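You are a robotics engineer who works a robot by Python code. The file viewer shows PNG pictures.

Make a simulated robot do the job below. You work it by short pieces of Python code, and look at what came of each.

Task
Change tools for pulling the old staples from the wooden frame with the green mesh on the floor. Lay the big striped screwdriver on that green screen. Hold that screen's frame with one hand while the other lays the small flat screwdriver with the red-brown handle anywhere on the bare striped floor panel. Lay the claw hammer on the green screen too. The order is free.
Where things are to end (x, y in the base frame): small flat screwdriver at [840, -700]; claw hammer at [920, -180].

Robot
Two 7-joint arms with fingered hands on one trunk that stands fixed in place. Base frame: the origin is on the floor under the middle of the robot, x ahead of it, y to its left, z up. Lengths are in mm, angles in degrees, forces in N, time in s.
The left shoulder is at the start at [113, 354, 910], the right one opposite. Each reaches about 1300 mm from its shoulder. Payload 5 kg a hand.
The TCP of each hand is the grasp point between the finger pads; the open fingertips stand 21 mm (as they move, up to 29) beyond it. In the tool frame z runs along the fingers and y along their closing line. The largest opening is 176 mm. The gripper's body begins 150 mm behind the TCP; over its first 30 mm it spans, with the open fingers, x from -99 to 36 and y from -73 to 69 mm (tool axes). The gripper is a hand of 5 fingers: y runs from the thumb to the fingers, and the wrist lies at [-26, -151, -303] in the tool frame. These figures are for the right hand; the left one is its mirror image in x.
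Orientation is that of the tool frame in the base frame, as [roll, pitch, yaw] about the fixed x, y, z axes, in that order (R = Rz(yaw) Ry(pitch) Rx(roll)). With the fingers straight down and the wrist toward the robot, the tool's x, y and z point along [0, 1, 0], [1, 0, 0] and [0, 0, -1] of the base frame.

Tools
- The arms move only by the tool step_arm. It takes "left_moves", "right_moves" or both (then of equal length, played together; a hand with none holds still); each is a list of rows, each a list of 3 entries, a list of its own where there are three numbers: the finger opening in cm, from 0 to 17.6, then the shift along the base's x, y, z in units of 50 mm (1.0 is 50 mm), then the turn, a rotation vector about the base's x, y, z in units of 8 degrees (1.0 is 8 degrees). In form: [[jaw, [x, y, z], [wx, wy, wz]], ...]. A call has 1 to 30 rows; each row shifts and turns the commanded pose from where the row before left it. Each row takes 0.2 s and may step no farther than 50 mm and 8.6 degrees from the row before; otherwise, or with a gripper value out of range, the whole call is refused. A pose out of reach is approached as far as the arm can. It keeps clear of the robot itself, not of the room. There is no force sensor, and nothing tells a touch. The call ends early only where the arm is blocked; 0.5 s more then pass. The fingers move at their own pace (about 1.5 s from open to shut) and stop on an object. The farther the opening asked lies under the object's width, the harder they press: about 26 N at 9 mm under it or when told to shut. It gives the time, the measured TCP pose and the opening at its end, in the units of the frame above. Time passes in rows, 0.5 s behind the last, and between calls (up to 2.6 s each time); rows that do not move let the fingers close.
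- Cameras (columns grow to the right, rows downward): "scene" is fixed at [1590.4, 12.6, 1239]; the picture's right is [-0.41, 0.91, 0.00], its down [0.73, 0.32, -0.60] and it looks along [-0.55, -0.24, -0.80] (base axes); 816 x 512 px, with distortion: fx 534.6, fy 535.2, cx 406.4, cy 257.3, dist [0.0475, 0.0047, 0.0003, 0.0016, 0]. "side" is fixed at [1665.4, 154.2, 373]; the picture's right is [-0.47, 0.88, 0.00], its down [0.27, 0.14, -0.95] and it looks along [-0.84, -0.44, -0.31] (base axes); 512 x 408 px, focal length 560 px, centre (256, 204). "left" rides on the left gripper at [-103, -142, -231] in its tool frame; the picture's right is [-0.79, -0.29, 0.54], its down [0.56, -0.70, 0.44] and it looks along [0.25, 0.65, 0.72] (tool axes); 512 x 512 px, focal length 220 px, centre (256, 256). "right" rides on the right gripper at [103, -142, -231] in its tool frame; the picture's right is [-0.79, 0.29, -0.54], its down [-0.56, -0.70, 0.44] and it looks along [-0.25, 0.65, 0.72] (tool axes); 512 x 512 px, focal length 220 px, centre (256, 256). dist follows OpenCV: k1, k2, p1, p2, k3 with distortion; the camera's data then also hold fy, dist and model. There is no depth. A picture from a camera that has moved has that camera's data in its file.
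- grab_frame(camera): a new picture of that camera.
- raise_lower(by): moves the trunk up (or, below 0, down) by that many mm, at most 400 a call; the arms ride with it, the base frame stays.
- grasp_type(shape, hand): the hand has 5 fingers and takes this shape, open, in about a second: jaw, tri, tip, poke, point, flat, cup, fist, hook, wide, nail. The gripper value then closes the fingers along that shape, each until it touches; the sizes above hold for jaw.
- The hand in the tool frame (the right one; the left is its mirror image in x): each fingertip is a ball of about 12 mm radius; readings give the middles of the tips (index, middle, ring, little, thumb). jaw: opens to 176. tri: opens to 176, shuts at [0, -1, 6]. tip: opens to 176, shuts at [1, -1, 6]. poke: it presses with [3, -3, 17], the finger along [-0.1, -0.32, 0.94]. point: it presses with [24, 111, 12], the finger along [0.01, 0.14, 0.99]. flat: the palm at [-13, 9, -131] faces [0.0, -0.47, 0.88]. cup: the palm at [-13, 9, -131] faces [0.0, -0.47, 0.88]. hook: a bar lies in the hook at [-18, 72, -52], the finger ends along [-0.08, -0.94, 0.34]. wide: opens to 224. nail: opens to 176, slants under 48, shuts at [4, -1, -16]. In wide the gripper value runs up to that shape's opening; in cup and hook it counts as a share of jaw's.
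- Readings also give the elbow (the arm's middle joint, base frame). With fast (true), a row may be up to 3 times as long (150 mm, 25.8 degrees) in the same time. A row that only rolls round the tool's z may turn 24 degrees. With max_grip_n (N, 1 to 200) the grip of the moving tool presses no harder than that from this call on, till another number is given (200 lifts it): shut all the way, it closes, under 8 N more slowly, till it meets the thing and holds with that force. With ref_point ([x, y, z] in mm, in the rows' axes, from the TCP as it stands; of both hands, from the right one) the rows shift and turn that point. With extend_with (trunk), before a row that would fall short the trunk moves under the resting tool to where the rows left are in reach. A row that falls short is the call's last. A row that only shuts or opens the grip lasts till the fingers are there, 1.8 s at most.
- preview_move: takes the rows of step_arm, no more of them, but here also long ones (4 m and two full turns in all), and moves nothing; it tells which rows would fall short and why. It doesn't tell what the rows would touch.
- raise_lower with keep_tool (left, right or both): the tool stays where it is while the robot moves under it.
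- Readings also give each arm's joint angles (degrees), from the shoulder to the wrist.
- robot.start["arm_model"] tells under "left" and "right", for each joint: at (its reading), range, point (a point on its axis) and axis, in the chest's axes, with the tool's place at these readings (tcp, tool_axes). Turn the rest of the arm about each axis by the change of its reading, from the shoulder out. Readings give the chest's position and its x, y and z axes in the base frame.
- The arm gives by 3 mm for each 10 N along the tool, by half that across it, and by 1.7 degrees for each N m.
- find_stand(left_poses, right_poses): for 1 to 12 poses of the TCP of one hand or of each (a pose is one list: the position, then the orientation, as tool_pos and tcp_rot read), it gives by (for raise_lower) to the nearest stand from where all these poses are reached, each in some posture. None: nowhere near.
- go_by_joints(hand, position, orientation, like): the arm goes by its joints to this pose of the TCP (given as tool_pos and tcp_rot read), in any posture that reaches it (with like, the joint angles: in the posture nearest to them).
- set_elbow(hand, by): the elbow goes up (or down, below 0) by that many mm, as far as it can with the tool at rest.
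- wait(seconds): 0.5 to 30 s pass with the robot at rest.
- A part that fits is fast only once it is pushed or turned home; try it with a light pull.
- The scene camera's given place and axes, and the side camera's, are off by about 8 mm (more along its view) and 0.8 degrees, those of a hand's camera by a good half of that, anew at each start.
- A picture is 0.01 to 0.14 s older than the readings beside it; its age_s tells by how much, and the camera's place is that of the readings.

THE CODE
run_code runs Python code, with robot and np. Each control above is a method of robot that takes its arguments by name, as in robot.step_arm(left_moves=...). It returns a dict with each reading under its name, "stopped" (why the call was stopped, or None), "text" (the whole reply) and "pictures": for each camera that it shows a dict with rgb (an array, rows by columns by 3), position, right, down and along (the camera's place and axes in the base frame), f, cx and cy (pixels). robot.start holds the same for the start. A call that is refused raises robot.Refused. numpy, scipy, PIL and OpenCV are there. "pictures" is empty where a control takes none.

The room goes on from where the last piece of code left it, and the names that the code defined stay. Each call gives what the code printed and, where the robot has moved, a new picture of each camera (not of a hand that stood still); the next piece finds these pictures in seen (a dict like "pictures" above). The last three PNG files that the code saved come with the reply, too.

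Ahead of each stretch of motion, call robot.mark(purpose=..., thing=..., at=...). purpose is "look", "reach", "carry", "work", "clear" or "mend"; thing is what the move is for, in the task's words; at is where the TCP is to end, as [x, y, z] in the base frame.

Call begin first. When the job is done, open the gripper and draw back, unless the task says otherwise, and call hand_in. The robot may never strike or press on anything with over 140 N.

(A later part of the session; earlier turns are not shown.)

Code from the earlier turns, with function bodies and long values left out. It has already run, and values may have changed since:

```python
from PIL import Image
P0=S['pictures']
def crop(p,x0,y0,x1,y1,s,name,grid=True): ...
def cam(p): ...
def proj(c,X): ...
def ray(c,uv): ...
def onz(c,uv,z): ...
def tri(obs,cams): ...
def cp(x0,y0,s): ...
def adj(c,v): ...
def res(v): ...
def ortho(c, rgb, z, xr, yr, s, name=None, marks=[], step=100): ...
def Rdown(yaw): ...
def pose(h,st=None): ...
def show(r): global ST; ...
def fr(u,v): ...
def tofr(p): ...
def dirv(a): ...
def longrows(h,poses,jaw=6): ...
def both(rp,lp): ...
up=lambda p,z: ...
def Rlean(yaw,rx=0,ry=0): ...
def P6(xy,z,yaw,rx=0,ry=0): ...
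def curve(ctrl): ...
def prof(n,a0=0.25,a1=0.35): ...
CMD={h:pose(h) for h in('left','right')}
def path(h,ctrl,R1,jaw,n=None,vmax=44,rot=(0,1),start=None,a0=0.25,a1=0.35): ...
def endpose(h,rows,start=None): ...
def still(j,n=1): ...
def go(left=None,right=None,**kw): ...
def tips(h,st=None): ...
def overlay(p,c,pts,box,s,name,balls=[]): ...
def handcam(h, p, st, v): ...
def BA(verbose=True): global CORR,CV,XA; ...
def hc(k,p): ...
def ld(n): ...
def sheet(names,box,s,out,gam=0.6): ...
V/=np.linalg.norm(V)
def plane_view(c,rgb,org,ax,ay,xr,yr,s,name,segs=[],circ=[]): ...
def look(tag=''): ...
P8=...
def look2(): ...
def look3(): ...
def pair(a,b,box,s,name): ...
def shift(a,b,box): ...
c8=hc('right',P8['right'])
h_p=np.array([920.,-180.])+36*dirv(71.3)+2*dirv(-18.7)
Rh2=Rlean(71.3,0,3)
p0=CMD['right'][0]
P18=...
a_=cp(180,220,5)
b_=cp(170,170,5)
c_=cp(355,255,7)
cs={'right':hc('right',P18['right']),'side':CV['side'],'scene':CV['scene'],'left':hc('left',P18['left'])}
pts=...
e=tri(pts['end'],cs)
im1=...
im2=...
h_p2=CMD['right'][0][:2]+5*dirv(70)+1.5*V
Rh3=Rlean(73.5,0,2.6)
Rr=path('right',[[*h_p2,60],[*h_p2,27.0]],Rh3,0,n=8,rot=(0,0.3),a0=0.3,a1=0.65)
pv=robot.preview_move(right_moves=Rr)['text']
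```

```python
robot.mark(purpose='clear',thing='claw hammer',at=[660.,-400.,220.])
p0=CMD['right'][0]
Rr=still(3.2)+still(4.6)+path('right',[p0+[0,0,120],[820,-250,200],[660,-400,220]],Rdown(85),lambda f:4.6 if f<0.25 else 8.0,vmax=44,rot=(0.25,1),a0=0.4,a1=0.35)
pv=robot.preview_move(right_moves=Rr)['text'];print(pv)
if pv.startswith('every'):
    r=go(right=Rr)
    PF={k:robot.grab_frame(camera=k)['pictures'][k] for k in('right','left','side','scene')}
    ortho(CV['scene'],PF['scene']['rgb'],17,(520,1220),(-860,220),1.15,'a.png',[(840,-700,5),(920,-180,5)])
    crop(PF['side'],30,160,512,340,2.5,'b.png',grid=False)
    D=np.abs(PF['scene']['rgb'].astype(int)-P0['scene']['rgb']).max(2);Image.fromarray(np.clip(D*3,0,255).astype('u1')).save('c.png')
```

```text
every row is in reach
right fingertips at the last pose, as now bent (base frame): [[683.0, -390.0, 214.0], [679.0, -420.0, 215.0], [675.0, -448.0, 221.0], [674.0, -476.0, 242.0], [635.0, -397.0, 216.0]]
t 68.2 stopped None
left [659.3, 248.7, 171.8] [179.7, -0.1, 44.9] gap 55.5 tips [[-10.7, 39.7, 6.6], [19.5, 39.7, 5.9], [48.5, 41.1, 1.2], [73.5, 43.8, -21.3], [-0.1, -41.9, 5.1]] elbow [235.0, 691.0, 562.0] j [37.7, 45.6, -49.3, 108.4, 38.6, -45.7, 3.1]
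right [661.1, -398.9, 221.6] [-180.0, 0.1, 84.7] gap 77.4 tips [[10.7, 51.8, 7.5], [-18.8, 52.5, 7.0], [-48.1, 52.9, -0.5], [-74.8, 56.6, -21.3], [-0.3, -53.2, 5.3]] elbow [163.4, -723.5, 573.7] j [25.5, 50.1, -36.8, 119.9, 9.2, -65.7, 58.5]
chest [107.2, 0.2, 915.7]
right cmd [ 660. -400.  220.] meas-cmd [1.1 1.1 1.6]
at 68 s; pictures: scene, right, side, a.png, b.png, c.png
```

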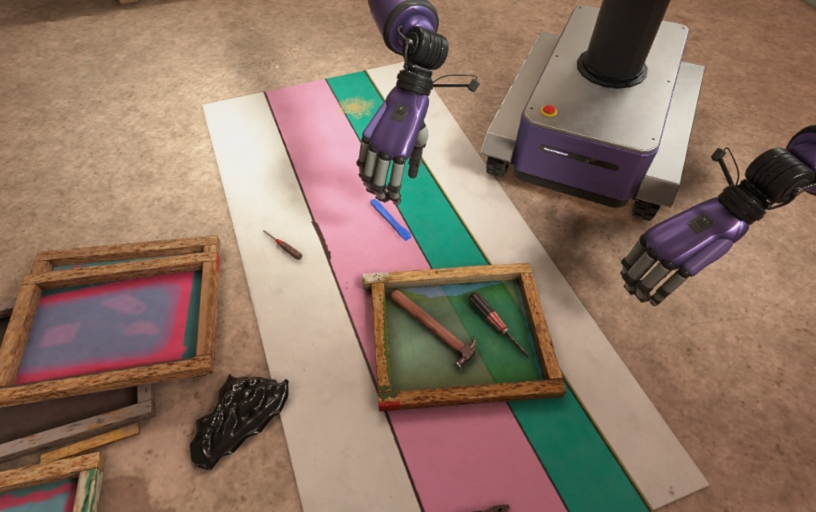

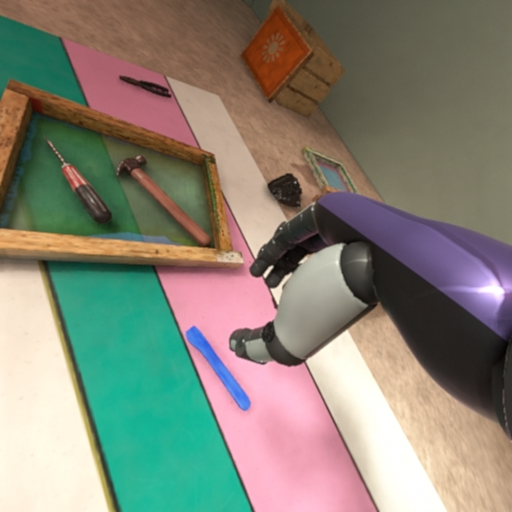

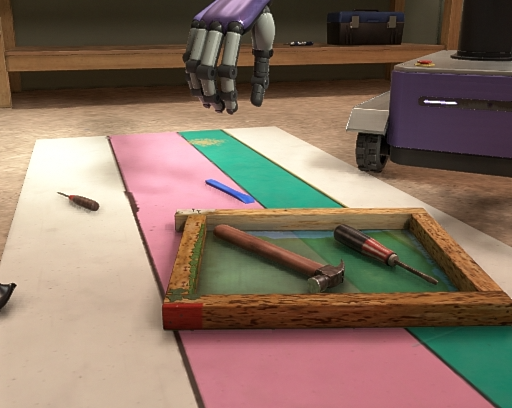

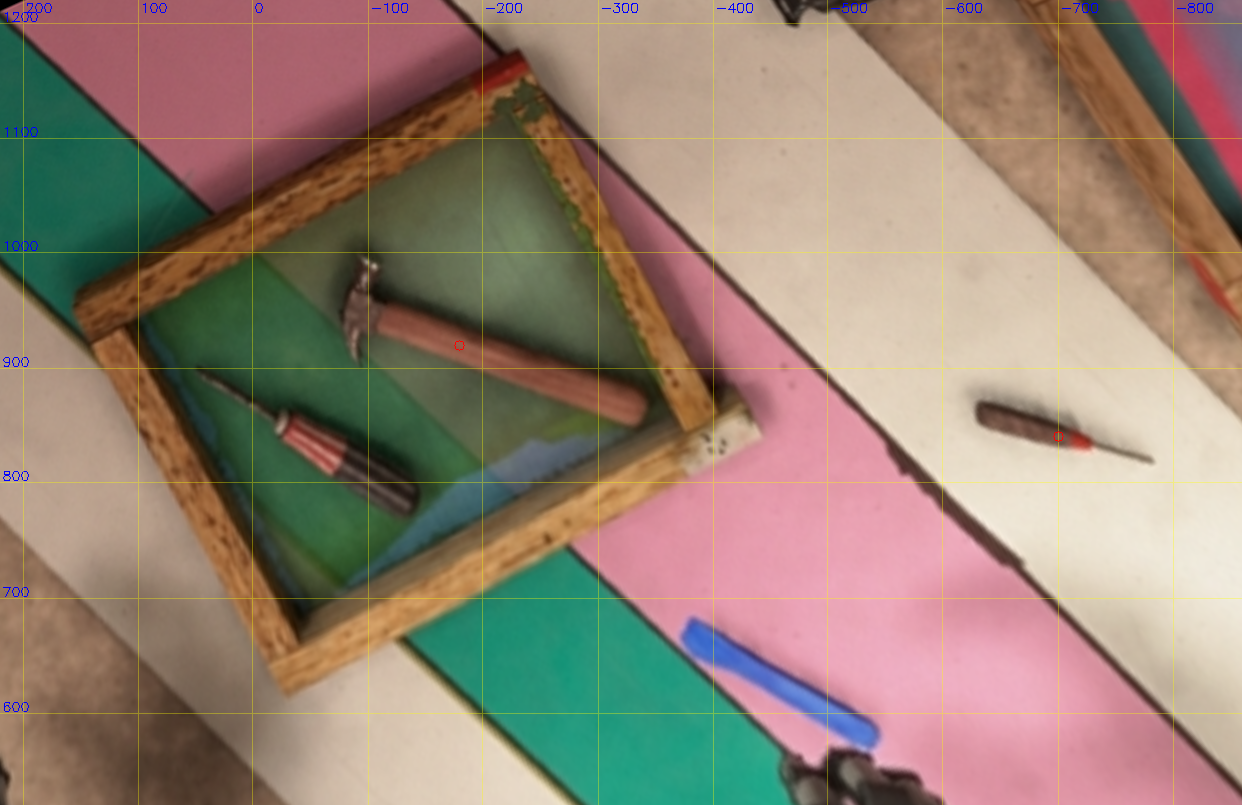

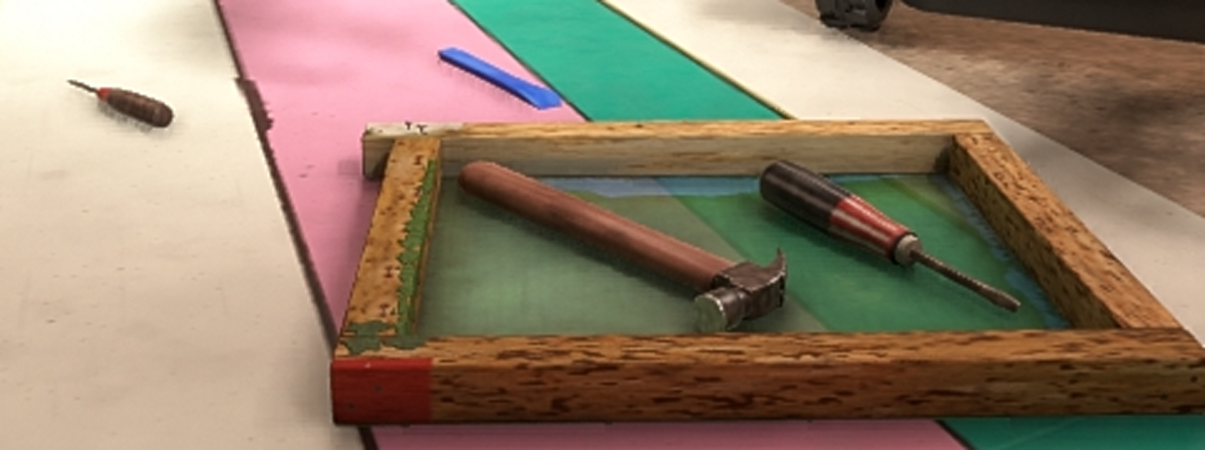

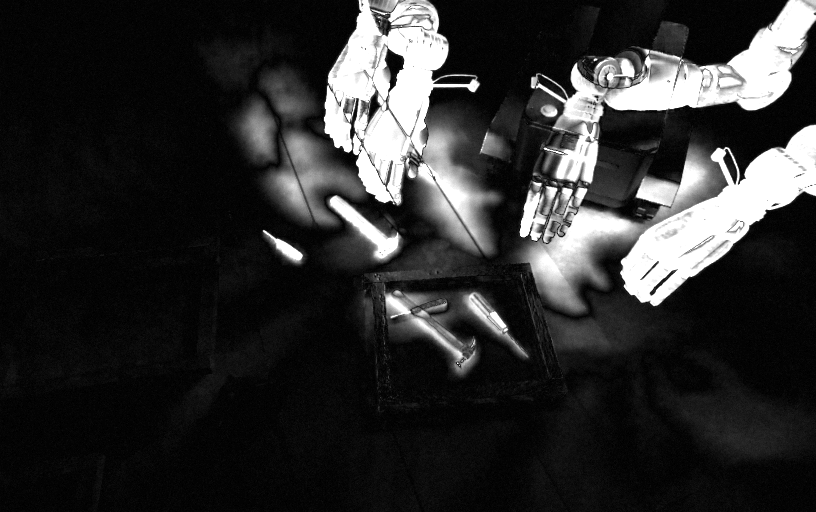

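Request:
hand_in()

```text
Handed in.
```

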